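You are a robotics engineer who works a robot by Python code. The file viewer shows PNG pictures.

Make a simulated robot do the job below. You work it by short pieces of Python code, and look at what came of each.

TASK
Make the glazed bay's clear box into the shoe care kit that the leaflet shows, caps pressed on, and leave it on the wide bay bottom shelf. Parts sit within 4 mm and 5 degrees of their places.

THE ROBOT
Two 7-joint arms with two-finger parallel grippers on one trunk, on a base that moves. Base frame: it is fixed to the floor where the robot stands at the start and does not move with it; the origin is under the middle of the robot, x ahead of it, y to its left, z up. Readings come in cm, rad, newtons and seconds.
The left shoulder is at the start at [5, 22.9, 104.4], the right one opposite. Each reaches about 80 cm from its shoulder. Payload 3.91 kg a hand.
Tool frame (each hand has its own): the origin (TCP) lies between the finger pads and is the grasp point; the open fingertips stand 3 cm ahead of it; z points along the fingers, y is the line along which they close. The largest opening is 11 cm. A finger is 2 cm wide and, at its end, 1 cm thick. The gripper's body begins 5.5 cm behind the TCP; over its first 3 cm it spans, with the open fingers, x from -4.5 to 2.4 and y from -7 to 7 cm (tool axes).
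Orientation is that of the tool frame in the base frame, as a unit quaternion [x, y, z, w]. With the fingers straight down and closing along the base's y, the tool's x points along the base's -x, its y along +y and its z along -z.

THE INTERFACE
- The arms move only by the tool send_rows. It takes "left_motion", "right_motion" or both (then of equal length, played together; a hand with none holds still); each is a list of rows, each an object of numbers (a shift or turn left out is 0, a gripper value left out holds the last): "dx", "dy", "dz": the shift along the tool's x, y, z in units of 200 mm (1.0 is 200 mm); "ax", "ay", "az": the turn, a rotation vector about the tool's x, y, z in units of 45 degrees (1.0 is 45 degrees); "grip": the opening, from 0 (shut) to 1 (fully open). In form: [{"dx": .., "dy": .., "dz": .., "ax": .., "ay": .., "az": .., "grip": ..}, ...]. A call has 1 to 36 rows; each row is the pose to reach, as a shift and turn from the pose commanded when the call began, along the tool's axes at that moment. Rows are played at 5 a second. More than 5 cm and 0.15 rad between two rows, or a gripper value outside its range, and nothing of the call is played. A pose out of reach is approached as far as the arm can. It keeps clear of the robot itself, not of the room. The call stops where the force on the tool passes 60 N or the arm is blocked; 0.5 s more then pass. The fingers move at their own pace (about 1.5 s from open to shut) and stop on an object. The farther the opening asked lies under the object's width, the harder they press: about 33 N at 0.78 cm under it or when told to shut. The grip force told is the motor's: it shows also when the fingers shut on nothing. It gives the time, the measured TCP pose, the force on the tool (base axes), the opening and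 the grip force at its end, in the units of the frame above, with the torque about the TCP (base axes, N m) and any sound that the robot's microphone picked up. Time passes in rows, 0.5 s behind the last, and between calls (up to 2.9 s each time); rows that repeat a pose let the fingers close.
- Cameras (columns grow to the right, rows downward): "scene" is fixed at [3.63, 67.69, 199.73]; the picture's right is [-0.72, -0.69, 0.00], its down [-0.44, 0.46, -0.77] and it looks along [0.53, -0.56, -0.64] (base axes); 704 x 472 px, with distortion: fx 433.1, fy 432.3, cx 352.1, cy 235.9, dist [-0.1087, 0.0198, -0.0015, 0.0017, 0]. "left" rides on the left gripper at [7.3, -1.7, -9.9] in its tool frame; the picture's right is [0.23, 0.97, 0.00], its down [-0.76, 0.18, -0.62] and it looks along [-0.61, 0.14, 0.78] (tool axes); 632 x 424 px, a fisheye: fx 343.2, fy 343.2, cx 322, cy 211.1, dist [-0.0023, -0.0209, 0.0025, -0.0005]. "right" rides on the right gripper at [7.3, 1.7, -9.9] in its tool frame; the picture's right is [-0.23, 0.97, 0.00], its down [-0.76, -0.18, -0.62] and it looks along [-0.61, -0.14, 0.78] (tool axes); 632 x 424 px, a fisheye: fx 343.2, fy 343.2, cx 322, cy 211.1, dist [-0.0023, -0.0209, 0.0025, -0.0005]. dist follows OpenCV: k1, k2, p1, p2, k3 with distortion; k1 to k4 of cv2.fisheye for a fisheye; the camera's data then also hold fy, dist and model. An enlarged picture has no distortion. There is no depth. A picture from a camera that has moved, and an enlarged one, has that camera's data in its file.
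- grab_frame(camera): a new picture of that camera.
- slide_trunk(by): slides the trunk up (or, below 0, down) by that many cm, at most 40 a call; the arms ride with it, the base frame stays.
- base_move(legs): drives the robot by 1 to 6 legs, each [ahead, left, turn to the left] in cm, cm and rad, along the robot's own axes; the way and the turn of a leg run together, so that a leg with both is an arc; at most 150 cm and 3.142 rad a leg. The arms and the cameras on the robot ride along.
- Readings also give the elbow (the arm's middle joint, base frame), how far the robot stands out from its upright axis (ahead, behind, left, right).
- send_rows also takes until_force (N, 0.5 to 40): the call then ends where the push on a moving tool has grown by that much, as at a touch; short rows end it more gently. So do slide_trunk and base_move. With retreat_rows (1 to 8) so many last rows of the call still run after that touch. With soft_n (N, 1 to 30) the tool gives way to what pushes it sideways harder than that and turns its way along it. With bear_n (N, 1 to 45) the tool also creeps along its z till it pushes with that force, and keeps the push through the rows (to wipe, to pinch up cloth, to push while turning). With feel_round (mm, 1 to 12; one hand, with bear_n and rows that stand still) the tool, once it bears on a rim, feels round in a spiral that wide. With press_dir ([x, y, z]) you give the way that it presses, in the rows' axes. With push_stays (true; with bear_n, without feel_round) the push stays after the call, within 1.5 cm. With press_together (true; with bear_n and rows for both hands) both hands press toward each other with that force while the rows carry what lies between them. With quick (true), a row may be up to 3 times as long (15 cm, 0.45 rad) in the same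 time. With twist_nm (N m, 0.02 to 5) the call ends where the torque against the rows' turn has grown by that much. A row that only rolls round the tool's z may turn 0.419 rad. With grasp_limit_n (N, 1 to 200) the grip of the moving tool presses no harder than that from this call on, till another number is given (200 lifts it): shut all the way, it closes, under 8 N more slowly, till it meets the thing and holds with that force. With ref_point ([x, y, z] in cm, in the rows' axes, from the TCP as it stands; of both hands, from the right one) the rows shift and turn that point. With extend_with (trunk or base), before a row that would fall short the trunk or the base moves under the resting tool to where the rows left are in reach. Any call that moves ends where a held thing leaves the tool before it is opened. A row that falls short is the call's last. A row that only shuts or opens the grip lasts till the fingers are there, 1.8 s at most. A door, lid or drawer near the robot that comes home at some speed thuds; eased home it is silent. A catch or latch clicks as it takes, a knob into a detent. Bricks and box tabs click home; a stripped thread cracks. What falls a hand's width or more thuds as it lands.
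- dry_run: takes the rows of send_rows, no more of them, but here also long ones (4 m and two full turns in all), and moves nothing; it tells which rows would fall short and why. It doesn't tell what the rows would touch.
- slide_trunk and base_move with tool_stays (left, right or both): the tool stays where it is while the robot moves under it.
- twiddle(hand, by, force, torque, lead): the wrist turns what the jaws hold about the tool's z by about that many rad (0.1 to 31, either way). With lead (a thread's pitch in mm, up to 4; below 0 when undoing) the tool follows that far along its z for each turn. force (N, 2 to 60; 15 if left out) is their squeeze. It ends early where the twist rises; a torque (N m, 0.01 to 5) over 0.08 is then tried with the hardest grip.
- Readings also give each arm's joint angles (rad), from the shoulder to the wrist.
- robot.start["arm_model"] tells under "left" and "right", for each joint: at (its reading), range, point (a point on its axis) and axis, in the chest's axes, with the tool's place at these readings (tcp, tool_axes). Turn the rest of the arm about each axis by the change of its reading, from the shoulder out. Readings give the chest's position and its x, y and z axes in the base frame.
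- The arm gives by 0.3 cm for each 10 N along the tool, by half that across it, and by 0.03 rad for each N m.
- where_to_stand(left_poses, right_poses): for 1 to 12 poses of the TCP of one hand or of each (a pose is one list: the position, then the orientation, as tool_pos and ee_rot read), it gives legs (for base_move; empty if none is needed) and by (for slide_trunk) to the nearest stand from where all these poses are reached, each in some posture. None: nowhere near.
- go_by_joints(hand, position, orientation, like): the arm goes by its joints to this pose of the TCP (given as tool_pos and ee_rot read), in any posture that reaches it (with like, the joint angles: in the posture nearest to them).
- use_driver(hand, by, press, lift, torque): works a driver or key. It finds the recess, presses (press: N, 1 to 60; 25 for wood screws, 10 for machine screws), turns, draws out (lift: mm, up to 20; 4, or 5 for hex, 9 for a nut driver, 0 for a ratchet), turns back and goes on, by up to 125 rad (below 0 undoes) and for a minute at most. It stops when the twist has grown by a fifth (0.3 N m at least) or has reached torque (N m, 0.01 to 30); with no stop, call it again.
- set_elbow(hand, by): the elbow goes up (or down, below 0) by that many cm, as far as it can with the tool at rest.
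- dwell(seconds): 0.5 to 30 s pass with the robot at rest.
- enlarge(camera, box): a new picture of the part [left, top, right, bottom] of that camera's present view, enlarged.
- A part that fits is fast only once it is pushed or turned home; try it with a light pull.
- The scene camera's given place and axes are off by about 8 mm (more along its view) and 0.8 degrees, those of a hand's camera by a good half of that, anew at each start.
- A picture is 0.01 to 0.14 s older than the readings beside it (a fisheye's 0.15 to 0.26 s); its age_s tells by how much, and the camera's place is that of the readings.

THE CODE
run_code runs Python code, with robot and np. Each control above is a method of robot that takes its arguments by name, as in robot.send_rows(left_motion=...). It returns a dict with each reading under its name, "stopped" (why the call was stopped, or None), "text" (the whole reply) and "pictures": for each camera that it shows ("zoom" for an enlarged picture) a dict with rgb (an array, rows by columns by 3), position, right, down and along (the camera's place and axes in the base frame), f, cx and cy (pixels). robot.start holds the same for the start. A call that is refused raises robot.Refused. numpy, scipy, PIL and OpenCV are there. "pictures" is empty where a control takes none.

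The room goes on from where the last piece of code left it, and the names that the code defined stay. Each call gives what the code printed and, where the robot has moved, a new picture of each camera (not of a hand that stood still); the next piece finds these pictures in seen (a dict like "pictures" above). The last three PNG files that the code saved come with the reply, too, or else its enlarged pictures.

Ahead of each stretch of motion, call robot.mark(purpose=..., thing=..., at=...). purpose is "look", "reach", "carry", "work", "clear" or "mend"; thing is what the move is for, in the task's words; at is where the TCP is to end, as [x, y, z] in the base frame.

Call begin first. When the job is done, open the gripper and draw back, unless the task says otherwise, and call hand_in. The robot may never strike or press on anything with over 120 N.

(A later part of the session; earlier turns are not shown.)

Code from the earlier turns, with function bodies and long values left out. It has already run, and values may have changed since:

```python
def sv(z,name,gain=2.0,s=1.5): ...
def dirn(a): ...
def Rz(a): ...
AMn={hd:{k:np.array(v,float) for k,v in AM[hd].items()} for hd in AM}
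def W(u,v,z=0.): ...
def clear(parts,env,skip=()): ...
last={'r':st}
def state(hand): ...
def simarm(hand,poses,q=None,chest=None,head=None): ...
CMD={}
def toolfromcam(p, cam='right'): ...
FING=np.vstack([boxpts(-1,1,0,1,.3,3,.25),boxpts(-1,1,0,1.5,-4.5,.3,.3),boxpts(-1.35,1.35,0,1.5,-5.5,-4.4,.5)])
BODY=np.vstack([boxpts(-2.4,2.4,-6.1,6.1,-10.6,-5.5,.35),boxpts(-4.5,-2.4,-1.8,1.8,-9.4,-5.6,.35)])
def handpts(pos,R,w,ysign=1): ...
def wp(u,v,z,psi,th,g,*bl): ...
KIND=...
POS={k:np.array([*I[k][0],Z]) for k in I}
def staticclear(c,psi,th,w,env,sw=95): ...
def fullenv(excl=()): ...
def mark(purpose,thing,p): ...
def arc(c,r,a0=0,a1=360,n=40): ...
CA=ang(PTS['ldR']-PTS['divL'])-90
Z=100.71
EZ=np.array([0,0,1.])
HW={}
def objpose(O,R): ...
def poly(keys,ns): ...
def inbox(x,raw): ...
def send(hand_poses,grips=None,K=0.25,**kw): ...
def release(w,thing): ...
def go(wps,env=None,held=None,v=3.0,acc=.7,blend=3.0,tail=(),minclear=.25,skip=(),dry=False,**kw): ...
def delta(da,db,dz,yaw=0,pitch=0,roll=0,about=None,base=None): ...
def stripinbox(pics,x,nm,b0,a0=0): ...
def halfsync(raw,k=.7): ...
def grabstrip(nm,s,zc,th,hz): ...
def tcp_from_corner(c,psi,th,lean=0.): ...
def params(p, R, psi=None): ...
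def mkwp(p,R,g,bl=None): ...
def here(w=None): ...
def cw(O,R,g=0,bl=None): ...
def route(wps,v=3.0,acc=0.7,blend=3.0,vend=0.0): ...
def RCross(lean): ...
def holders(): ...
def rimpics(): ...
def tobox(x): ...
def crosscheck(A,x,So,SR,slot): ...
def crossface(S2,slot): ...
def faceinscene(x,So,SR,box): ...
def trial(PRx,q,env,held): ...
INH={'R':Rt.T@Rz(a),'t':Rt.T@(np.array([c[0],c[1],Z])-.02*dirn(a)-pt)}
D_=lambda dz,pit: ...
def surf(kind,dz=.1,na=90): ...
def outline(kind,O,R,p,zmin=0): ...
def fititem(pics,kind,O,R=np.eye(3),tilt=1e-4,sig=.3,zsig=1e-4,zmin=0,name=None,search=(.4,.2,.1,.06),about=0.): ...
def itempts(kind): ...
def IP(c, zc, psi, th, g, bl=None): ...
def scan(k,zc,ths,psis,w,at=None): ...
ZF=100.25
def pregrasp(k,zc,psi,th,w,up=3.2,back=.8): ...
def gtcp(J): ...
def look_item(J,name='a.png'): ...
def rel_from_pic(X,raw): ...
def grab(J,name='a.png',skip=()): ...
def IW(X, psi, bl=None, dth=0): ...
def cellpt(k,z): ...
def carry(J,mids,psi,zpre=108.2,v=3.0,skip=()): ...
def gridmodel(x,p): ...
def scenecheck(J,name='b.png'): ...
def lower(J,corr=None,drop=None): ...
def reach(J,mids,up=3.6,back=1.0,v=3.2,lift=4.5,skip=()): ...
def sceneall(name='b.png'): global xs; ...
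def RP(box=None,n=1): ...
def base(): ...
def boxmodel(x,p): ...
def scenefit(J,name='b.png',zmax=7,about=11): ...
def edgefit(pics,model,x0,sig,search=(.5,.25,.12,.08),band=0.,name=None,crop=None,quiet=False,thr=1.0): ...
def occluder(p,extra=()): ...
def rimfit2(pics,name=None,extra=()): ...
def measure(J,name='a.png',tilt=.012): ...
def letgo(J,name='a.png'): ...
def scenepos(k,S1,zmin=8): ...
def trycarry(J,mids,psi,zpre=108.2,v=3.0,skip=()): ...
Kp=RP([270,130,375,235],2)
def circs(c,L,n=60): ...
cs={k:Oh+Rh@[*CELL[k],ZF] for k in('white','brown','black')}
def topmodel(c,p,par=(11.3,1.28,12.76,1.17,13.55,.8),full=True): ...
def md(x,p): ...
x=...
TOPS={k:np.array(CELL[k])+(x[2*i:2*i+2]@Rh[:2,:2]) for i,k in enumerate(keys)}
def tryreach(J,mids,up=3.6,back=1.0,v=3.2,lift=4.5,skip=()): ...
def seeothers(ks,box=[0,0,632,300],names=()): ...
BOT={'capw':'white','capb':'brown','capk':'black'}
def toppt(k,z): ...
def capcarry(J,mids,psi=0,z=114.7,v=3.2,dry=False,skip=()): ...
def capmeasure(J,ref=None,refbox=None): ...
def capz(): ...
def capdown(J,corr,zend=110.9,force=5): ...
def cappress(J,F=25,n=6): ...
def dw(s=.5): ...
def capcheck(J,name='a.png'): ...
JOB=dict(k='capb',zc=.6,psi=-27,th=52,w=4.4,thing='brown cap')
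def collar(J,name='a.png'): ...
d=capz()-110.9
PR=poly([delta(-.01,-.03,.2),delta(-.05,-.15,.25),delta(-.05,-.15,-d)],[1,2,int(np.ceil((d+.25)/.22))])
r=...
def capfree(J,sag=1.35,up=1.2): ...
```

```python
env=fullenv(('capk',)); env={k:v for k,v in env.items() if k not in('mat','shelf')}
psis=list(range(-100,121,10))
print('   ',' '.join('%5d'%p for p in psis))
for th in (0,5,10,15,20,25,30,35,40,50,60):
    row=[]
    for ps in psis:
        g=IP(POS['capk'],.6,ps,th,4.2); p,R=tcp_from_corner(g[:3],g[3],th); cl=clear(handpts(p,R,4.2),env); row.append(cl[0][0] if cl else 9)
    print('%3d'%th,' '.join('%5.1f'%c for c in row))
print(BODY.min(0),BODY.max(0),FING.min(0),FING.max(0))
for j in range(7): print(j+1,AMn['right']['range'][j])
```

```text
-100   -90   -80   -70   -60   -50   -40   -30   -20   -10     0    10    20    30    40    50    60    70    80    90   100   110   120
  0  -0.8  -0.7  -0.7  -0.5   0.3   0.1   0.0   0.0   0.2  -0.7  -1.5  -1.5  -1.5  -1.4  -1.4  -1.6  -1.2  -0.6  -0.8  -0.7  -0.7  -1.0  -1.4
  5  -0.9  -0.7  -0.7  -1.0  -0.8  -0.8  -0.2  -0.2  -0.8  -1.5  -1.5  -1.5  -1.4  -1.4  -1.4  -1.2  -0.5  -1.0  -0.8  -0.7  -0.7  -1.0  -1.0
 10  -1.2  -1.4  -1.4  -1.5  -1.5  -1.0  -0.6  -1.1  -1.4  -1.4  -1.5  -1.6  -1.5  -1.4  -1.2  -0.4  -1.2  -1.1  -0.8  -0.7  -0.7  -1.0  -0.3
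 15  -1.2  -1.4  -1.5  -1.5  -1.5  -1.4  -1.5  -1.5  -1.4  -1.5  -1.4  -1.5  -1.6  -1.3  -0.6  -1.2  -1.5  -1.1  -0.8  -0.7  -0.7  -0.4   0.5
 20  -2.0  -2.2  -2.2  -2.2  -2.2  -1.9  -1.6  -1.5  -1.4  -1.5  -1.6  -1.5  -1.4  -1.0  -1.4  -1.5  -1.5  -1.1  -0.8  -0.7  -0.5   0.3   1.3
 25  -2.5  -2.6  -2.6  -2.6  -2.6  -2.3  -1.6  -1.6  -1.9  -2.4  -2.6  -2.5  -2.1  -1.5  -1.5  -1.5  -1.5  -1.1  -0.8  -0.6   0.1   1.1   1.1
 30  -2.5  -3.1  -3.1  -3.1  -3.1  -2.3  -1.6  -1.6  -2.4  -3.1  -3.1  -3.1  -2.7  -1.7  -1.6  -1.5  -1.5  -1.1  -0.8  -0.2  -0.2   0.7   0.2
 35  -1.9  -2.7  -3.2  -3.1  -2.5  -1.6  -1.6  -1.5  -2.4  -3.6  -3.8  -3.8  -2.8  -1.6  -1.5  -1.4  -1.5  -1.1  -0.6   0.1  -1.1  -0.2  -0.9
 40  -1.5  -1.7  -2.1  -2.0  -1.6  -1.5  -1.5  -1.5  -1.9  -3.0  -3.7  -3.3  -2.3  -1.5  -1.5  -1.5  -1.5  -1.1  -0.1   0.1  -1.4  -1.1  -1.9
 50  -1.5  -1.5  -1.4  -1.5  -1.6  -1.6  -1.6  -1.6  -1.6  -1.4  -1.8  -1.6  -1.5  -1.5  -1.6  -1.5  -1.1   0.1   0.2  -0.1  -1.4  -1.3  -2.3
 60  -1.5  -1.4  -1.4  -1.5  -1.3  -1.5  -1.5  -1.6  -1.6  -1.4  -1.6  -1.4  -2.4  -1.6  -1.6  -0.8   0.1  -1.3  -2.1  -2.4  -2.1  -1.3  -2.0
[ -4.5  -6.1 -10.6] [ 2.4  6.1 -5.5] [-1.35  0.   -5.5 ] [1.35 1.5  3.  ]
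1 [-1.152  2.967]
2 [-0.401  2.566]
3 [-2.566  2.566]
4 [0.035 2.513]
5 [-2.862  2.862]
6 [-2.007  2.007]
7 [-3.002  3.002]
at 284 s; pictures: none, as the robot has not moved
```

```python
old=POS['red'].copy(); POS['red']=W(73.5,16.2,Z)
env=fullenv(('capk',)); env={k:v for k,v in env.items() if k not in('mat','shelf')}
for th in(45,50,55,60):
    print(th,end=': ')
    for ps in(-10,-5,0,5,10,15,20):
        g=IP(POS['capk'],.6,ps,th,4.2); cl=staticclear(g[:3],g[3],th,4.2,env,sw=110); print(ps,cl[0],cl[1][:4]+'/'+cl[2],end=' | ')
    print()
print('purple'); scan('purple',11.1,[50,55,60,65,70],[-30,-20,-10,0],4.2)
print('teal'); scan('teal',11.1,[45,50,55],[-20,-10,0,10],4.4)
print('red place'); scan('red',11.1,[45,50,55],[-20,-10,0,10],4.4)
POS['red']=old
print('red pick'); scan('red',11.1,[45,50,55],[-20,-10,0,10],4.4)
```

```text
45: -10 -0.33 body/teal0 | -5 -0.04 fing/teal0 | 0 0.09 fing/teal0 | 5 0.19 fing/teal0 | 10 0.24 fing/teal0 | 15 0.31 fing/teal0 | 20 0.45 fing/teal0 | 
50: -10 -0.21 fing/teal0 | -5 -0.04 fing/teal0 | 0 0.09 fing/teal0 | 5 0.19 fing/teal0 | 10 0.26 fing/teal0 | 15 0.4 fing/teal0 | 20 0.08 wris/yellow0 | 
55: -10 -0.21 fing/teal0 | -5 -0.04 fing/teal0 | 0 0.09 fing/teal0 | 5 0.19 fing/teal0 | 10 -0.18 fore/yellow0 | 15 -1.1 fore/yellow0 | 20 -1.48 fore/yellow0 | 
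60: -10 -0.21 fing/teal0 | -5 -0.04 fing/teal0 | 0 0.09 fing/teal0 | 5 0.22 fing/teal0 | 10 -0.94 fore/yellow0 | 15 -2.37 fore/yellow0 | 20 -3.0 fore/yellow0 | 
purple
50: -30 3.77 fing/back | -20 4.15 fing/back | -10 4.61 fing/back | 0 4.97 body/divR | 
55: -30 3.89 fing/back | -20 4.24 body/teal0 | -10 4.74 fing/back | 0 4.97 body/divR | 
60: -30 3.23 body/teal0 | -20 3.4 body/teal0 | -10 4.37 body/teal0 | 0 4.97 body/divR | 
65: -30 2.15 body/teal0 | -20 2.59 body/teal0 | -10 3.99 body/teal0 | 0 4.97 body/divR | 
70: -30 1.04 body/teal0 | -20 1.91 body/teal0 | -10 3.78 body/teal0 | 0 4.05 fore/yellow0 | 
teal
45: -20 1.41 body/red0 | -10 1.78 body/red0 | 0 2.82 body/red0 | 10 2.82 body/red0 | 
50: -20 0.65 body/red0 | -10 1.28 body/red0 | 0 2.19 body/red0 | 10 2.19 body/red0 | 
55: -20 -0.13 body/red0 | -10 1.12 body/red0 | 0 1.53 body/red0 | 10 1.53 body/red0 | 
red place
45: -20 5.84 fing/teal0 | -10 5.31 fing/teal0 | 0 4.86 fing/teal0 | 10 4.53 fing/teal0 | 
50: -20 9.88 fore/upper | -10 5.43 fing/teal0 | 0 4.98 fing/teal0 | 10 4.63 fing/teal0 | 
55: -20 11.57 fore/upper | -10 11.88 fore/upper | 0 11.97 fore/upper | 10 4.74 fing/teal0 | 
red pick
45: -20 2.79 fing/teal0 | -10 2.89 fing/teal0 | 0 3.17 fing/teal0 | 10 3.6 fing/teal0 | 
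50: -20 2.84 fing/teal0 | -10 2.98 fing/teal0 | 0 3.28 fing/teal0 | 10 3.72 fing/teal0 | 
55: -20 2.91 fing/teal0 | -10 3.08 fing/teal0 | 0 3.41 fing/teal0 | 10 3.1 body/yellow0 |
at 284 s; pictures: none, as the robot has not moved
```

```python
JOB=dict(k='red',zc=11.0,psi=0,th=50,w=4.5,thing='red shoe cream tube (standing in the way of the black cap)')
mids=[wp(69.5,32,116.3,0,51,4.5,4),wp(73,13,115.8,0,50,4.5,4)]
reach(JOB,mids,up=3.6,back=.8,v=3.8,lift=4.6);
```

```text
plan n 22 err 0.00 sw 99 jmin 0.45@2 [(0.24, 'finger', 'brown1', 0), (0.51, 'finger', 'brown0', 0), (0.72, 'finger', 'white1', 0), (0.78, 'finger', 'white0', 0), (1.13, 'finger', 'black0', 0), (1.35, 'finger', 'red0', 19)]
t 288.8 corner [ 74.5    4.87 115.23] off [-0.03  0.03 -0.07] [ 0.1  0.1 -0.4] F [-0.5, -0.6, 0.4] T [0.01, -0.01, 0.02] w 4.5 g 0.0 sw 99 chest z 125.0
red seen at [ 75.14   4.83 100.71] moved from map [-0.04 -0.02 -0.  ] pic-cmd [-0.07  0.13 -0.  ]
at 289 s; pictures: scene, right, a.png
```

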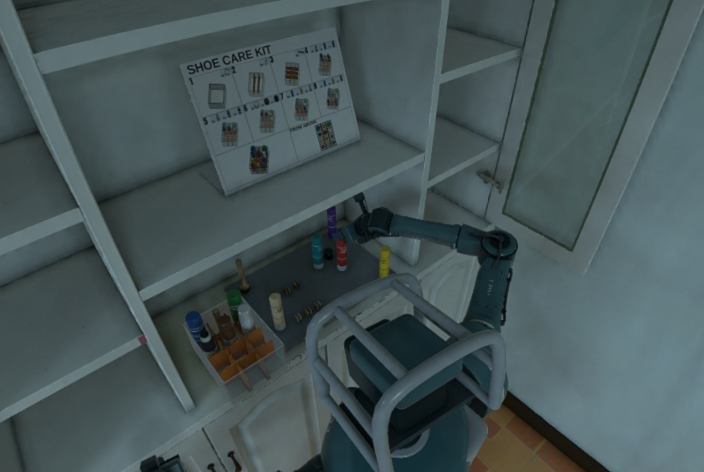

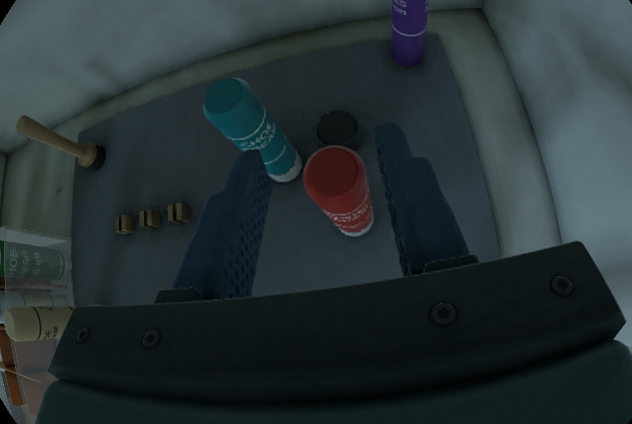

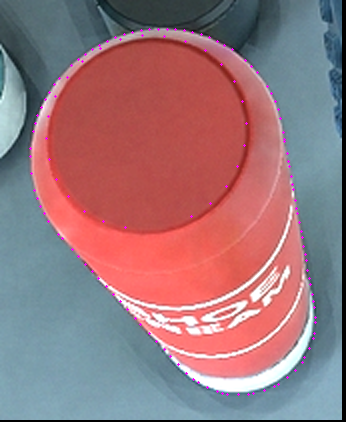

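```python
HELD=grab(JOB)
b0=base(); dest=W(66.5,13.5,Z)
mark("carry",JOB['thing'],objpose(dest,Rz(CA))[0])
go([here(0),IW(b0+[0,0,1.8],0,1.5),IW(dest+[0,0,1.8],0,1.2),IW(dest+[0,0,.7],0)],fullenv(('red',)),HELD,skip=[('held','mat'),('held','shelf')],v=2.6)
PR=poly([delta(0,0,-1.3)],[8]); r=send(PR,until_force=3); z=(state('right')[0]+state('right')[1]@INH['t'])[2]; print('base z',z)
```

```text
plan n 7 err 0.00 sw 101 jmin 0.52@3 [(0.6, 'finger', 'red0', 2), (3.32, 'finger', 'teal0', 5), (4.25, 'body', 'yellow0', 6), (5.68, 'body', 'red0', 6), (6.73, 'flange', 'yellow0', 6), (6.73, 'fore', 'upper', 0)]
t 291.0 corner [ 75.3    4.87 111.7 ] off [-0.06  0.17 -0.01] [ 0.  -0.  -0.2] F [0.8, -0.1, -0.9] T [0.02, -0.02, 0.01] w 2.97 g 33.1 sw 103 chest z 124.62
in hand: axis off centre 0.03, behind corner 0.23, base below corner 11.01
plan n 12 err 0.00 sw 100 jmin 0.42@4 [(3.71, 'finger', 'teal0', 0), (3.85, 'held', 'capk0', 0), (4.36, 'body', 'yellow0', 0), (4.91, 'held', 'teal0', 0), (4.92, 'held', 'holders', 11), (8.34, 'fore', 'upper', 2)]
t 293.7 corner [ 66.69  13.53 112.38] off [-0.03  0.03 -0.04] [ 0.1  0.1 -0. ] F [-0.3, -1.0, 0.3] T [-0.01, 0.02, -0.02] w 2.97 g 32.6 sw 99 chest z 125.11
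t 295.6 corner [ 66.61  13.61 111.73] off [-0.11  0.11  0.61] [ 0.  -0.  -0.2] F [0.3, -0.4, 0.1] T [-0.04, 0.02, 0.0] w 2.97 g 33.2 sw 100 chest z 125.1
  >> stopped in row 7 (right hand): the force on the tool changed by as much as was asked; the commanded pose now lies on the row's line, as far along as the tool got
base z 100.71351470327399
at 296 s; pictures: scene, right, a.png
```

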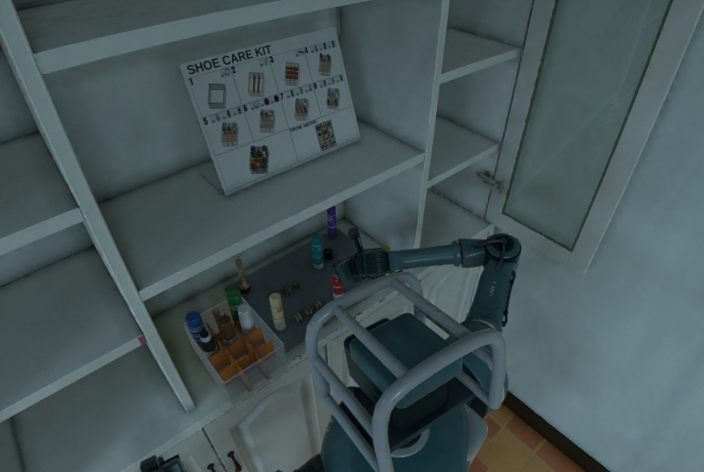

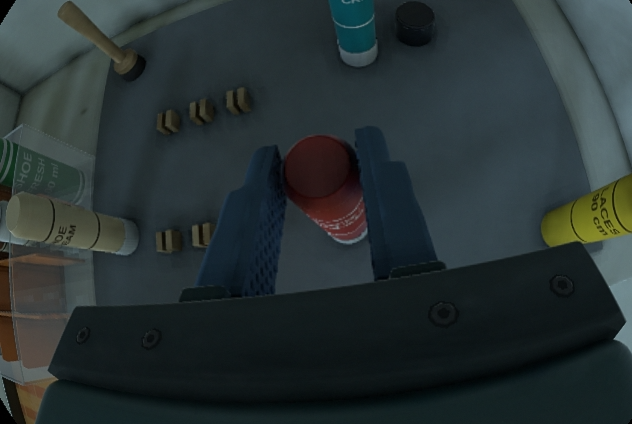

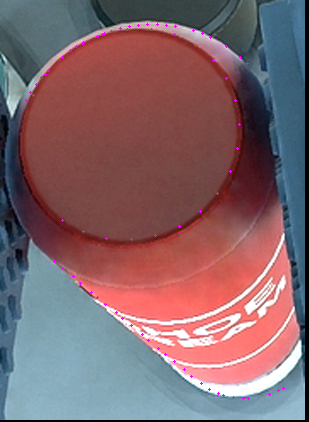

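```python
POS['red']=np.r_[base()[:2],Z]; release(4.4,JOB['thing'])
EOFF=0.05
for ps,th in((10,46),(14,46),(18,44),(14,43)):
    J=dict(k='capk',zc=.6,psi=ps,th=th,w=4.0,thing='black cap')
    c0=here(); top=[*(np.array(c0[:3])+[0,0,4.2]),*c0[3:6],2.0]
    g=IP(POS['capk'],.6,ps,th,4.0)
    go([c0,top,wp(72,5,115.3,ps*.7,th,4.0,5),wp(79,3.6,108,ps,th,4.0,3),pregrasp('capk',.6,ps,th,4.0,3.3,1.0),g],fullenv(),v=3.0,dry=True,skip=['red0','mat','shelf','capk0'])
```

```text
t 296.2 corner [ 66.6   13.61 111.72] off [-0.01 -0.   -0.01] [0. 0. 0.] F [-0.5, -1.1, 0.1] T [0.0, -0.03, -0.02] w 4.38 g 0.1 sw 100 chest z 125.11
plan n 18 err 0.00 sw 109 jmin 0.42@4 [(0.34, 'finger', 'teal0', 17), (1.75, 'body', 'teal0', 17), (2.19, 'fore', 'yellow0', 17), (2.6, 'wrist', 'yellow0', 17), (3.3, 'flange', 'yellow0', 17), (3.67, 'body', 'yellow0', 11)]
plan n 19 err 0.00 sw 107 jmin 0.42@4 [(0.42, 'finger', 'teal0', 18), (1.76, 'fore', 'yellow0', 18), (2.09, 'wrist', 'yellow0', 18), (2.13, 'body', 'teal0', 18), (2.85, 'flange', 'yellow0', 18), (3.55, 'body', 'yellow0', 12)]
plan n 19 err 0.00 sw 105 jmin 0.42@4 [(0.49, 'finger', 'teal0', 18), (2.01, 'fore', 'yellow0', 18), (2.22, 'body', 'teal0', 18), (2.52, 'wrist', 'yellow0', 18), (3.35, 'flange', 'yellow0', 18), (3.96, 'body', 'yellow0', 12)]
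plan n 19 err 0.00 sw 107 jmin 0.42@4 [(0.38, 'finger', 'teal0', 18), (1.69, 'body', 'teal0', 18), (2.57, 'fore', 'yellow0', 18), (3.18, 'wrist', 'yellow0', 18), (3.95, 'flange', 'yellow0', 18), (4.13, 'body', 'yellow0', 12)]
at 296 s; pictures: scene, right
```

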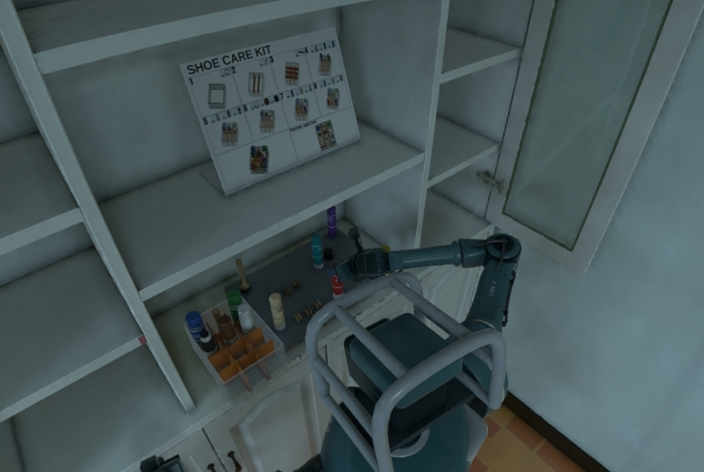

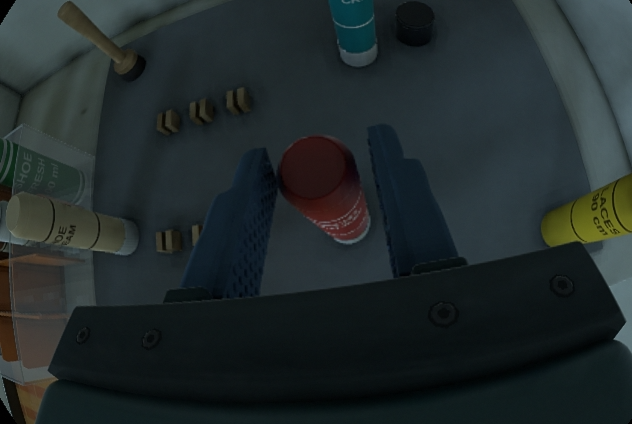

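```python
JOB=dict(k='capk',zc=.6,psi=18,th=45,w=4.0,thing='black cap')
c0=here(); top=[*(np.array(c0[:3])+[0,0,4.2]),*c0[3:6],2.0]
pg=pregrasp('capk',.6,18,45,4.0,3.3,1.0); pg[:3]=np.array(pg[:3])+dirn(18+CA-90)*.4
mark("reach",JOB['thing'],gtcp(JOB))
go([c0,top,wp(72,4.6,115.3,13,46,4.0,5),wp(79,3.2,108,18,45,4.0,3),pg],fullenv(),v=3.0,minclear=.15); look_item(JOB)
oth=seeothers(['teal','capk'],[130,0,530,300],['b.png'])
```

```text
plan n 17 err 0.00 sw 105 jmin 0.42@4 [(0.56, 'finger', 'red0', 2), (1.11, 'finger', 'capk0', 16), (1.23, 'finger', 'teal0', 16), (3.37, 'body', 'teal0', 16), (3.6, 'body', 'yellow0', 11), (3.86, 'finger', 'mat', 16)]
t 299.9 corner [ 81.55   4.39 104.82] off [0.08 0.03 0.2 ] [-0.  -0.2 -0.1] F [1.3, -0.6, 0.1] T [-0.01, 0.02, 0.01] w 4.1 g 0.0 sw 104 chest z 125.02
capk seen at [ 82.27   5.14 100.71] moved from map [ 0.03  0.1  -0.  ] pic-cmd [ 0.11 -0.03  0.15]
teal [ 80.75  10.5  100.56] map [ 80.95  10.33 100.71]
capk [ 82.11   5.19 100.55] map [ 82.23   5.04 100.71]
at 300 s; pictures: scene, right, a.png, b.png
```

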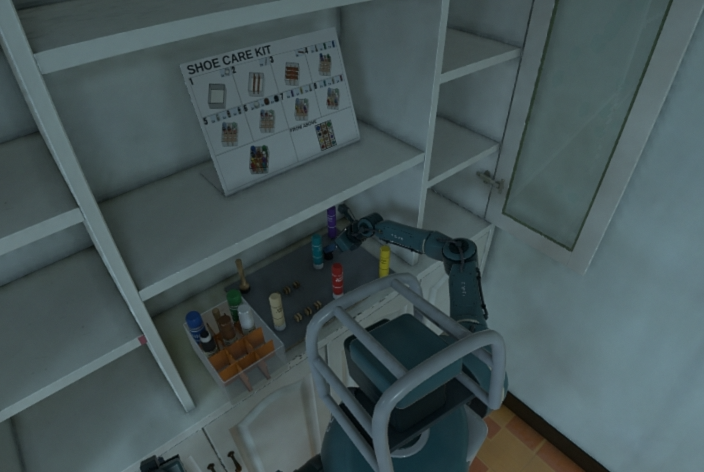

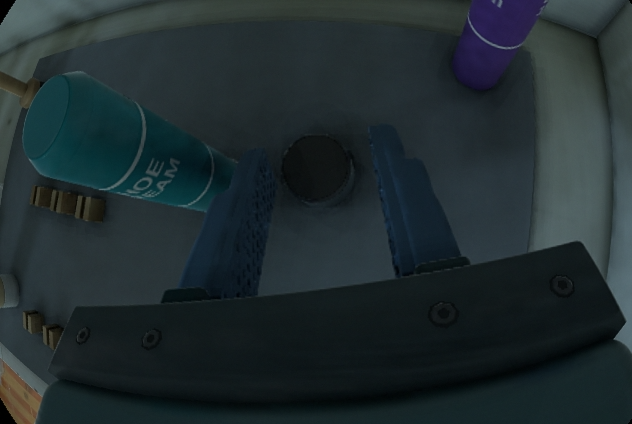

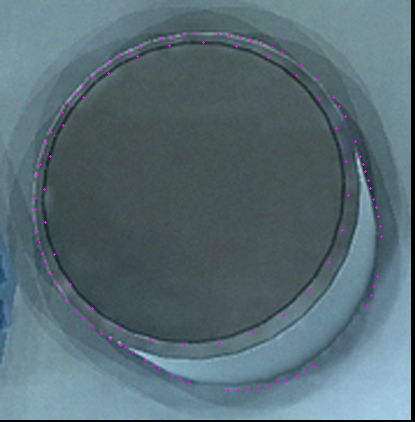

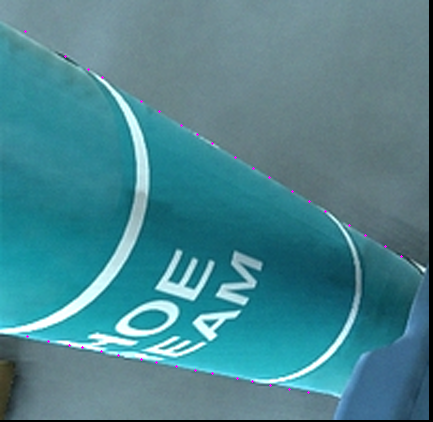

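```python
POS['teal']=np.r_[oth['teal'][:2],Z]
HELD=grab(JOB)
b0=base()
mids=[IW(b0+[0,0,4]-dirn(18+CA)*1.0+dirn(18+CA-90)*.5,18,3),IW(W(76.5,3.5,115.6),12,4),IW(W(71,20,115.7),3,5),IW(W(69.3,50,115.6),0,2.5)]
PR,GR=capcarry(JOB,mids,dry=True,v=3.8)
```

```text
plan n 6 err 0.00 sw 105 jmin 0.68@3 [(0.11, 'finger', 'capk0', 2), (0.48, 'finger', 'mat', 5), (0.54, 'finger', 'teal0', 4), (1.23, 'finger', 'shelf', 5), (1.66, 'fore', 'yellow0', 5), (2.09, 'wrist', 'yellow0', 5)]
Traceback (most recent call last):
  File "code148", line 2, in <module>
    HELD=grab(JOB)
  File "code88", line 11, in grab
    go([here(),mid,g],fullenv(),v=1.4,acc=.5,tail=[0.0],skip=skip,minclear=.15); HW['w']=last['r']['right_width']
    ~~^^^^^^^^^^^^^^^^^^^^^^^^^^^^^^^^^^^^^^^^^^^^^^^^^^^^^^^^^^^^^^^^^^^^^^^^^
  File "code59", line 4, in go
    if env is not None: verify(PR,GR,env,held,minclear,skip,dry)
                        ~~~~~~^^^^^^^^^^^^^^^^^^^^^^^^^^^^^^^^^^
  File "code59", line 21, in verify
    if not dry and (err>.1 or len(PR)>36 or (B and B[0][0]<minclear)): raise RuntimeError('plan too tight; nothing moved')
                                                                       ^^^^^^^^^^^^^^^^^^^^^^^^^^^^^^^^^^^^^^^^^^^^^^^^^^^
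RuntimeError: plan too tight; nothing moved
at 300 s; pictures: none, as the robot has not moved
```

```python
def grab(J,name='a.png',skip=(),midup=1.6):
    k=J['k']; kd=KIND[k]; hgt=J['zc']+1; c=rel_from_pic(J['seen']+[0,0,hgt],J['pic']['raw'])-[0,0,hgt]; c[2]=Z+.5*(c[2]-Z); POS[k]=np.array([c[0],c[1],Z])
    g=IP(c,J['zc'],J['psi'],J['th'],J['w']); mid=[*(np.array(g[:3])+[0,0,midup]),*g[3:6],.6 if midup>2 else None]
    go([here(),mid,g],fullenv(),v=1.4,acc=.5,tail=[0.0],skip=skip,minclear=.15); HW['w']=last['r']['right_width']
    G=RP([210,20,430,300]); pt,Rt=toolfromcam(G['raw']); p,R=CMD['right']
    O,Ro=fititem([G],kd,c+(pt-p)*[1,1,0],name=name,search=(.3,.15,.08,.05)); J['G']=G
    Ot=Rt.T@(O+[0,0,hgt]-pt); zt=R.T@EZ; Ri=R.T@Rz(J['psi']+CA)
    t=Ot-zt*hgt; t=t-zt*(t@zt)+zt*(Z-(p[2]+last['r']['right_tool_pos'][2]+pt[2])/3)
    print('in hand: axis off centre %.2f, behind corner %.2f, base below corner %.2f'%(t[1],(np.array([-1,0,3])-t)@Ri[:,0],(np.array([-1,0,3])-t)@zt)); t[1]=0
    INH.update(R=Ri,t=t); return itempts(kd)@Ri.T+t
JOB['w']=4.05
HELD=grab(JOB,midup=2.6)
b0=base()
mids=[IW(b0+[0,0,4]-dirn(18+CA)*1.0+dirn(18+CA-90)*.5,18,3),IW(W(76.5,3.5,115.6),12,4),IW(W(71,20,115.7),3,5),IW(W(69.3,50,115.6),0,2.5)]
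PR,GR=capcarry(JOB,mids,dry=True,v=3.8)
```

```text
plan n 7 err 0.00 sw 105 jmin 0.68@3 [(0.31, 'finger', 'capk0', 2), (0.48, 'finger', 'mat', 6), (0.52, 'finger', 'teal0', 3), (1.23, 'finger', 'shelf', 6), (1.66, 'fore', 'yellow0', 6), (2.09, 'wrist', 'yellow0', 6)]
t 302.0 corner [ 82.2    5.16 101.24] off [ 0.01 -0.02  0.01] [-0.  -0.  -0.2] F [-0.1, 0.0, -0.4] T [-0.02, 0.01, 0.0] w 3.25 g 32.5 sw 105 chest z 125.02
in hand: axis off centre -0.03, behind corner 0.06, base below corner 0.52
plan n 28 err 0.00 sw 120 jmin 0.25@2 [(0.64, 'finger', 'mat', 0), (0.93, 'finger', 'teal0', 0), (1.02, 'held', 'black2', 26), (1.07, 'held', 'brown1', 24), (1.38, 'finger', 'brown1', 25), (1.39, 'finger', 'shelf', 0)]
at 302 s; pictures: scene, right, a.png
```

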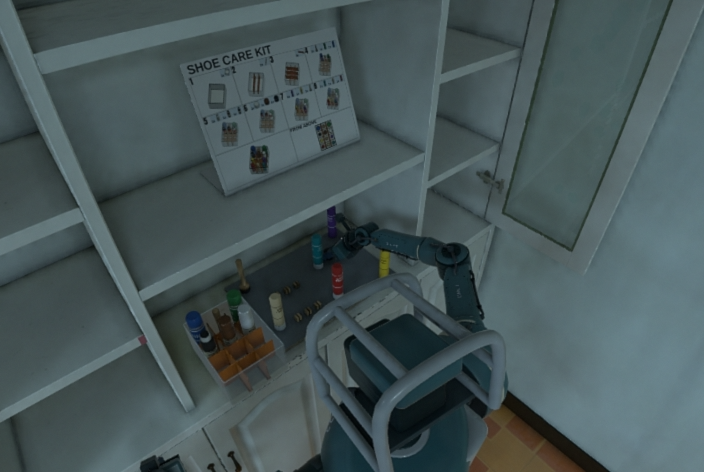

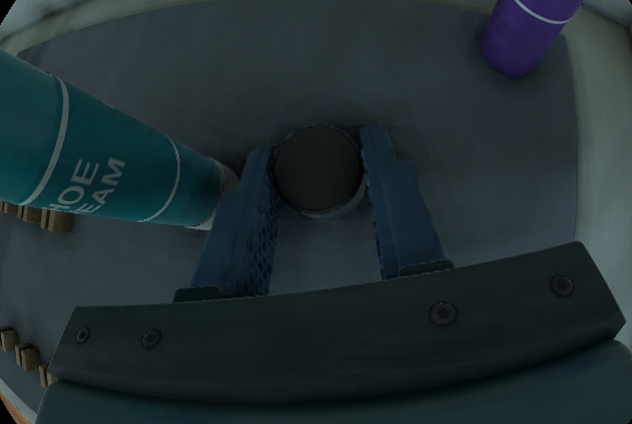

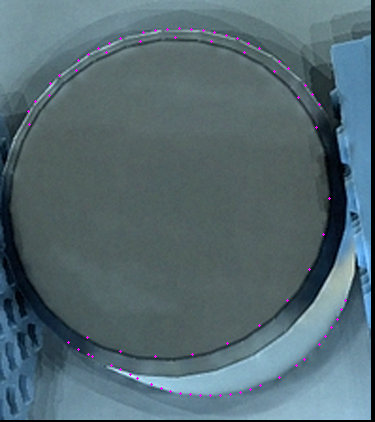

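```python
mids=[IW(b0+[0,0,4]-dirn(18+CA)*1.0+dirn(18+CA-90)*.5,18,3),IW(W(76.5,3.5,115.6),12,4),IW(W(71,20,115.7),3,5),IW(W(69.3,46,115.8),0,3),IW(toppt('capk',115.9),0,.9)]
capcarry(JOB,mids,v=3.8,z=114.3); capmeasure(JOB); collar(JOB,'c.png')
```

```text
plan n 29 err 0.00 sw 120 jmin 0.25@2 [(0.65, 'finger', 'mat', 0), (0.82, 'held', 'black2', 28), (0.93, 'finger', 'teal0', 0), (1.17, 'finger', 'black2', 28), (1.4, 'finger', 'shelf', 0), (1.49, 'held', 'black1', 28)]
t 308.3 corner [ 69.42  54.08 114.68] off [-0.08 -0.15 -0.14] [ 0.1 -0.1  0.4] F [0.3, -0.2, -0.6] T [-0.02, -0.03, -0.01] w 3.25 g 33.1 sw 120 chest z 125.12
box [66.65 48.44] yaw -0.09 rim z 110.99
cap [  2.66   5.74 114.15] as gripped [  2.68   5.72 114.23] lean [-0.  -0.2] | bottle body [2.85 5.99] earlier [2.71 5.84]
box [66.65 48.44] yaw -0.09 rim z 110.99
collar [2.59 5.72]
at 308 s; pictures: scene, right, a.png, b.png, c.png
```

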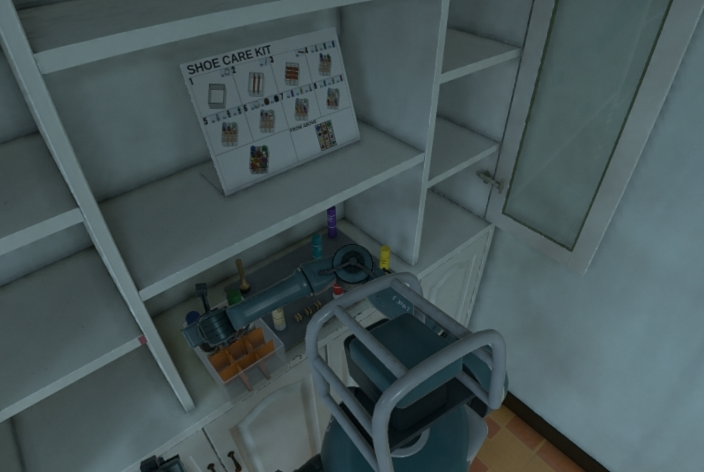

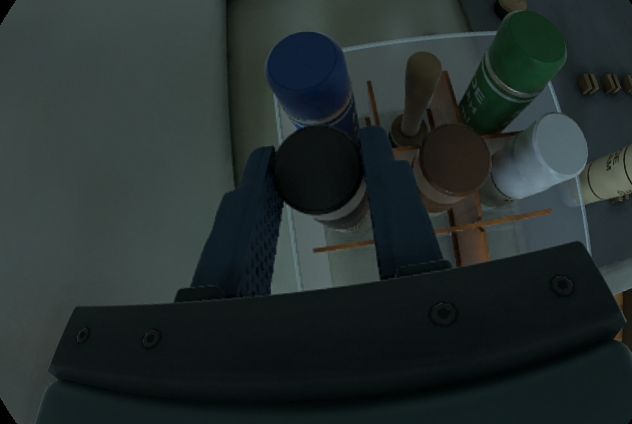

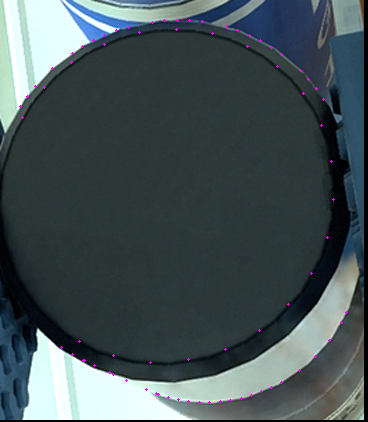

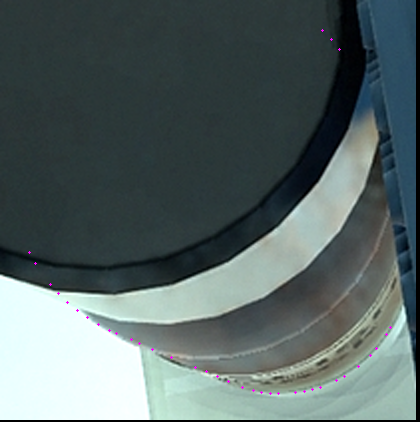

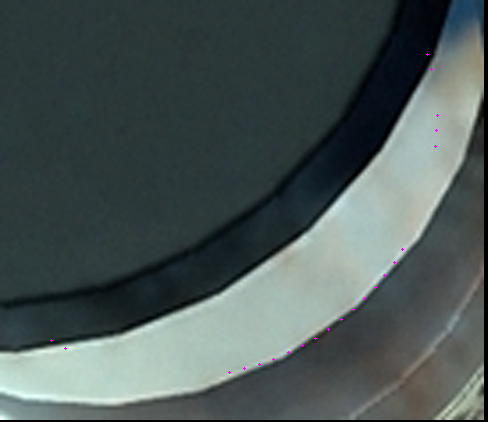

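```python
ck=cs['black']+[x[4],x[5],0] if len(x)==12 else None
print(ck)
def shoulder(c,p,z,r,span=60):
    a=np.degrees(np.arctan2(*(p['position']-c)[[1,0]])); return arc(c+[0,0,z],r,a-span,a+span,40)
xs_=edgefit([Kp],lambda y,p:shoulder(ck,p,y[0],y[1],80),[10.3,1.81],[.3,.01],search=(.15,.08,.04,.03),name='a.png',thr=.4)
def byshoulder(J,name='b.png'):
    G=RP([270,150,390,260],3); xr=rimfit2(rimpics()); Oh,Rh=tobox(xr); c=Oh+Rh@[*TOPS[BOT[J['k']]],ZF]; P,T=shoulder(c,G,*xs_,55)
    xb=edgefit([G],lambda y,p:(P+[y[0],y[1],0],T),[0,0],[.15,.15],search=(.1,.06,.04,.03),quiet=True,name=name,thr=.4); q=((c+[xb[0],xb[1],0]-Oh)@Rh)[:2]; print('shoulder',q.round(2)); return q
byshoulder(JOB)
```

```text
[ 74.623  46.706 100.206]
fit [10.631  1.803] n [40]
box [66.65 48.44] yaw -0.09 rim z 110.99
shoulder [2.69 5.82]
at 308 s; pictures: a.png, b.png
```

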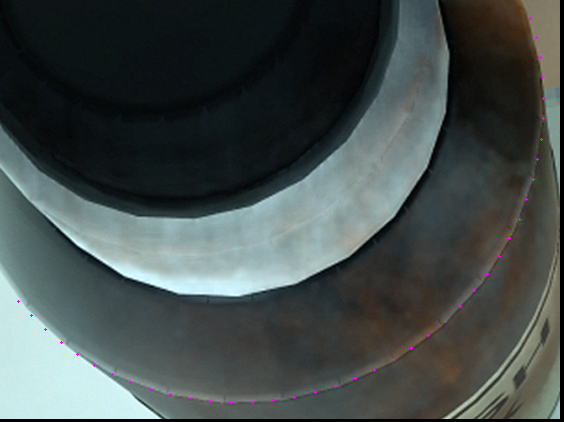

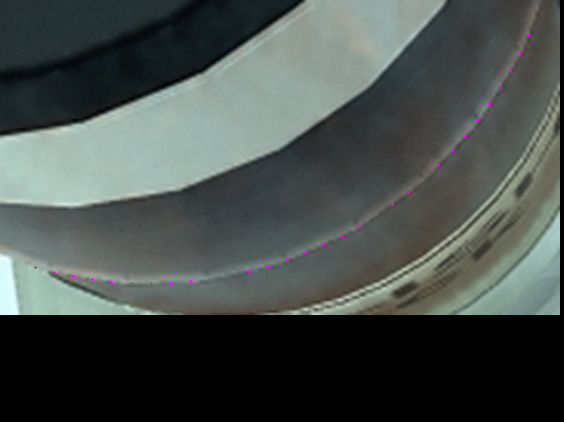

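```python
r=capdown(JOB,(.02,.06))
if r['stopped'] and capz()<111.65:
    r=cappress(JOB)
else: capmeasure(JOB); byshoulder(JOB)
```

```text
plan n 14 err 0.00 sw 120 jmin 0.24@2 [(0.47, 'finger', 'wL', 13), (1.24, 'finger', 'brown1', 13), (1.44, 'finger', 'brown0', 13), (2.38, 'finger', 'blue0', 2), (3.84, 'finger', 'L1', 13), (3.87, 'body', 'divL', 1)]
t 311.8 corner [ 69.33  54.18 111.69] off [-0.17 -0.06  0.21] [-0.  -0.2  0.3] F [-0.3, 0.3, 0.8] T [-0.02, -0.04, 0.02] w 3.25 g 33.0 sw 122 chest z 125.01
  >> stopped in row 14 (right hand): the force on the tool changed by as much as was asked; the commanded pose now lies on the row's line, as far along as the tool got
cap base z by readings 111.17
t 313.2 corner [ 69.54  54.22 111.8 ] off [0.12 0.02 0.07] [ 0.2 -1.8 -0. ] F [0.0, 0.6, 25.7] T [-0.08, -0.23, 0.04] w 3.25 g 33.2 sw 122 chest z 125.05
  >> heard: snap
cap base z 111.17 -> 111.28
at 313 s; pictures: scene, right
```

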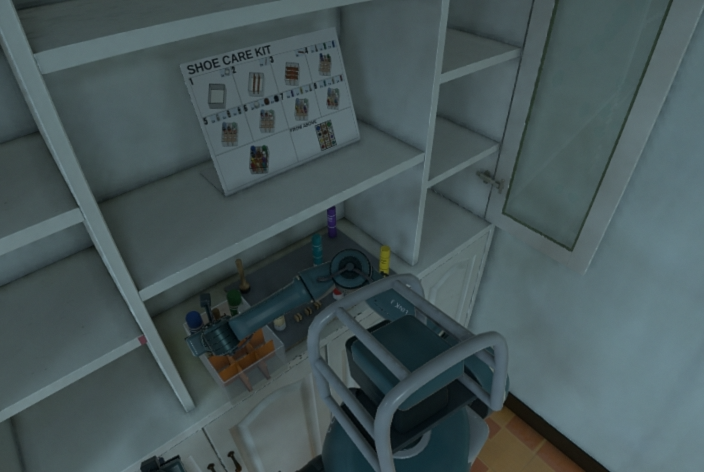

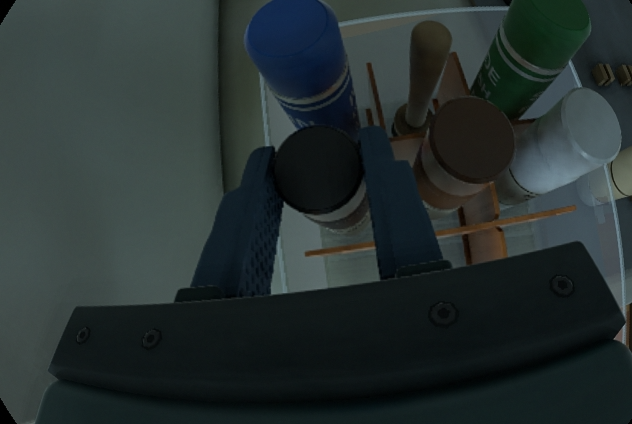

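```python
JOB['w']=4.3
capfree(JOB,sag=1.45,up=1.35); capcheck(JOB)
EOFF=.15
print('purple pick'); scan('purple',11.1,[50,55,60],[-20,-10,0],4.3)
print('purple place'); scan('purple',11.1,[45,50,55,60],[-20,-10,0,10],4.0,at=cellpt('purple',ZF))
```

```text
t 314.3 corner [ 69.38  54.23 111.64] off [-0.06  0.01 -0.01] [ 0.1 -0.1  0.4] F [0.1, -0.1, 0.0] T [0.01, -0.02, 0.01] w 4.34 g 0.0 sw 121 chest z 125.01
box [66.65 48.43] yaw -0.11 rim z 110.90
black stands off its place by [0.01 0.07]
purple pick
50: -20 4.13 fing/back | -10 4.6 fing/back | 0 4.97 body/divR | 
55: -20 4.26 fing/back | -10 4.74 fing/back | 0 4.97 body/divR | 
60: -20 3.55 body/teal0 | -10 4.54 body/teal0 | 0 4.97 body/divR | 
purple place
45: -20 0.35 fing/wR | -10 0.35 fing/wR | 0 0.35 fing/wR | 10 0.35 fing/wR | 
50: -20 0.35 fing/wR | -10 0.35 fing/wR | 0 0.35 fing/wR | 10 0.35 fing/wR | 
55: -20 0.35 fing/wR | -10 0.35 fing/wR | 0 0.35 fing/wR | 10 0.35 fing/wR | 
60: -20 0.35 fing/wR | -10 0.35 fing/wR | 0 0.35 fing/wR | 10 0.35 fing/wR |
at 314 s; pictures: scene, right, a.png
```

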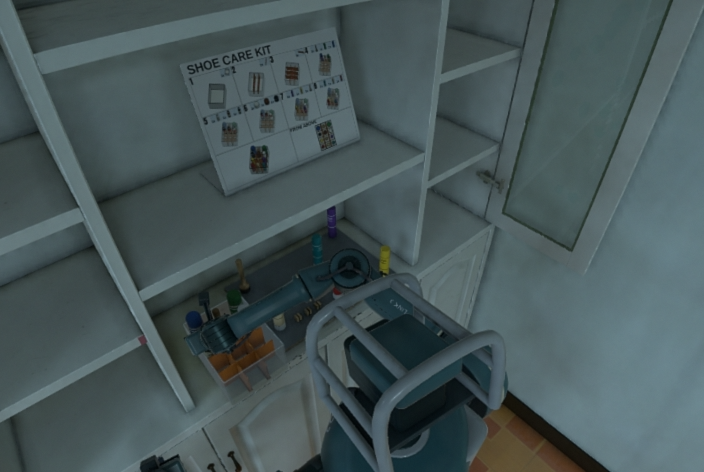

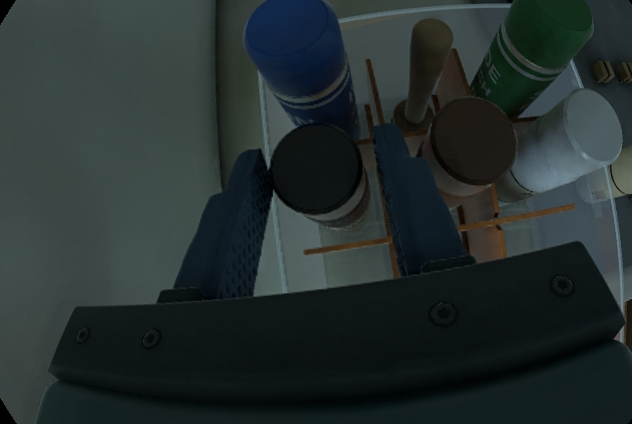

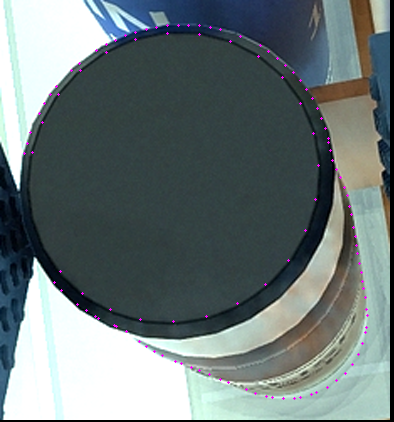

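```python
JOB=dict(k='purple',zc=11.2,psi=-12,th=54,w=4.4,thing='purple lace tube')
mids=[wp(69.3,36,116.4,0,49,4.4,5),wp(83,5,116.3,-10,54,4.4,5)]
PR,GR=tryreach(JOB,mids,up=3.2,back=.8,v=4.0,lift=4.7)
print(simarm('right',PR)[-1][0].round(2))
reach(JOB,mids,up=3.2,back=.8,v=4.0,lift=4.7);
```

```text
plan n 26 err 0.00 sw 110 jmin 0.24@2 [(0.45, 'finger', 'black1', 0), (0.66, 'finger', 'black0', 0), (0.82, 'finger', 'wL', 0), (0.92, 'finger', 'brown1', 0), (1.03, 'finger', 'brown0', 0), (1.87, 'finger', 'purple0', 24)]
[ 1.8   0.65 -2.02  0.73 -1.55  0.6   0.41]
plan n 26 err 0.00 sw 110 jmin 0.24@2 [(0.45, 'finger', 'black1', 0), (0.66, 'finger', 'black0', 0), (0.82, 'finger', 'wL', 0), (0.92, 'finger', 'brown1', 0), (1.03, 'finger', 'brown0', 0), (1.87, 'finger', 'purple0', 24)]
t 320.0 corner [ 89.19  -2.89 115.2 ] off [-0.12 -0.12  0.08] [-0.4 -0.2 -0.3] F [-0.4, 0.4, 0.3] T [0.03, 0.01, 0.03] w 4.34 g 0.1 sw 110 chest z 125.11
purple seen at [ 90.22  -3.04 100.71] moved from map [ 0.28 -0.16 -0.  ] pic-cmd [-0.03 -0.17  0.16]
at 320 s; pictures: scene, right, a.png
```

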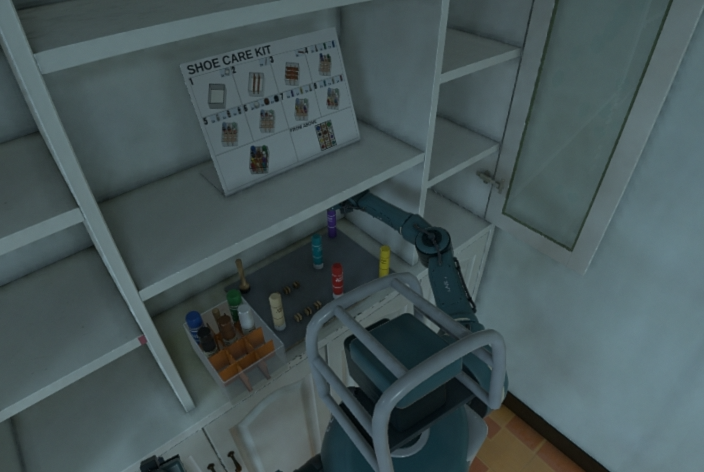

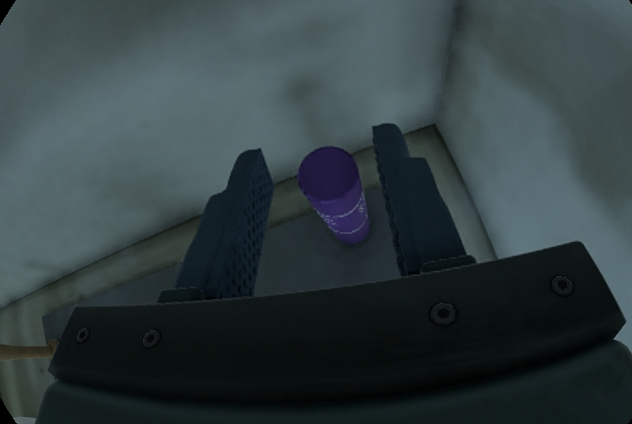

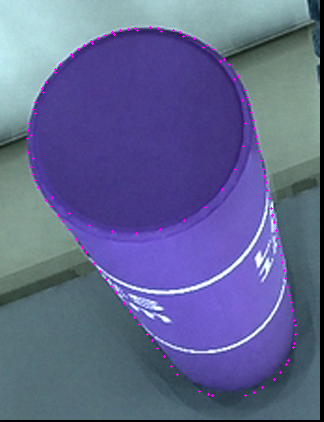

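```python
HELD=grab(JOB)
b0=base()
mids=[IW(b0+[0,0,3.8],-12,3),IW(W(77,3.2,105.5),-6,6),IW(W(71,19.5,108),0,6),IW(W(61.8,28.5,112.2),0,4),IW(W(62.3,42.6,112.2),0,2.5)]
trycarry(JOB,mids,0,v=3.8);
```

```text
plan n 6 err 0.00 sw 109 jmin 0.56@4 [(0.67, 'finger', 'purple0', 2), (4.28, 'finger', 'back', 5), (5.06, 'body', 'teal0', 5), (6.24, 'body', 'purple0', 5), (6.74, 'fore', 'upper', 0), (9.35, 'fore', 'yellow0', 5)]
t 322.3 corner [ 90.31  -2.83 111.84] off [-0.08  0.07  0.02] [-0.   0.1 -0.3] F [-0.3, -0.5, -0.2] T [0.03, 0.01, -0.01] w 2.75 g 33.9 sw 110 chest z 125.11
in hand: axis off centre -0.01, behind corner 0.11, base below corner 11.16
plan n 29 err 0.00 sw 124 jmin 0.35@4 [(0.73, 'held', 'wR', 24), (0.84, 'cam', 'upper', 15), (1.22, 'held', 'C2', 28), (1.37, 'held', 'C1', 28), (1.54, 'held', 'L2', 28), (2.38, 'held', 'white0', 28)]
at 322 s; pictures: scene, right, a.png
```

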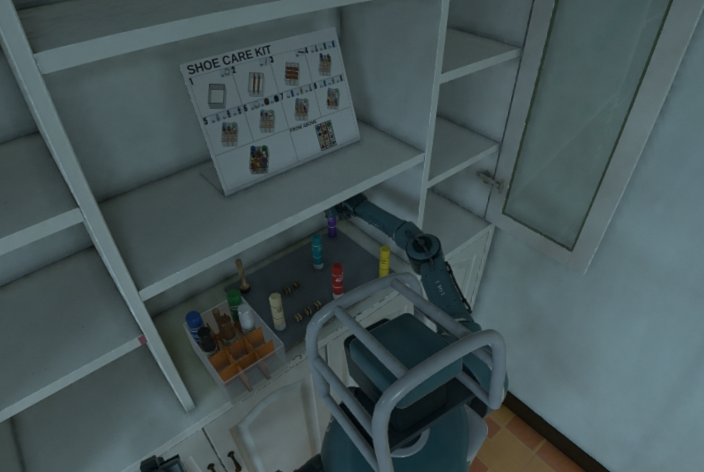

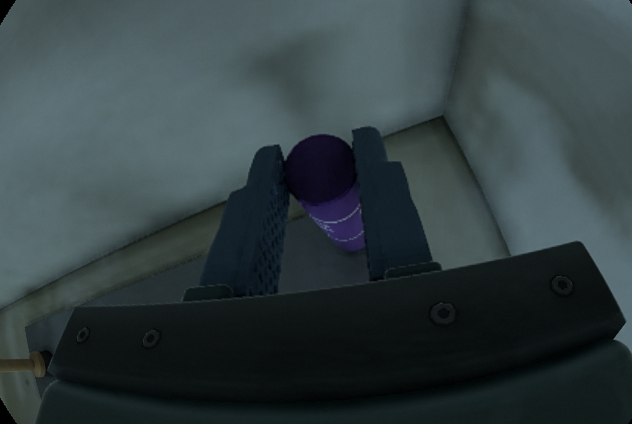

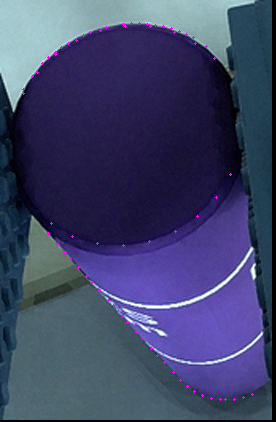

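```python
mids=[IW(b0+[0,0,3.8],-12,3),IW(W(77,3.2,105.3),-6,6),IW(W(71,19.5,106.5),0,6),IW(W(61.3,28.0,112.0),0,4),IW(W(62.3,42.6,112.2),0,2.5)]
carry(JOB,mids,0,v=3.8); measure(JOB); scenefit(JOB)
```

```text
plan n 30 err 0.00 sw 124 jmin 0.32@4 [(0.71, 'held', 'wR', 25), (1.22, 'held', 'C2', 29), (1.37, 'held', 'C1', 29), (1.54, 'held', 'L2', 29), (1.68, 'cam', 'upper', 16), (2.38, 'held', 'white0', 29)]
t 328.6 corner [ 63.8   42.57 119.46] off [-0.27 -0.03  0.1 ] [-0.  -0.1  0.2] F [-0.1, -0.4, -1.6] T [0.01, 0.01, -0.02] w 2.8 g 33.7 sw 124 chest z 125.08
box [66.84 48.48] yaw 0.03 rim z 110.83
by hand [ 0.04 -0.05] (as gripped [-0.03 -0.09] ) z 108.41 lean deg [-0.6 -0. ]
by readings [-0.15 -0.02] by scene [ 0.15 -0.14] lean [ 0. -0.]
at 329 s; pictures: scene, right, a.png, b.png
```

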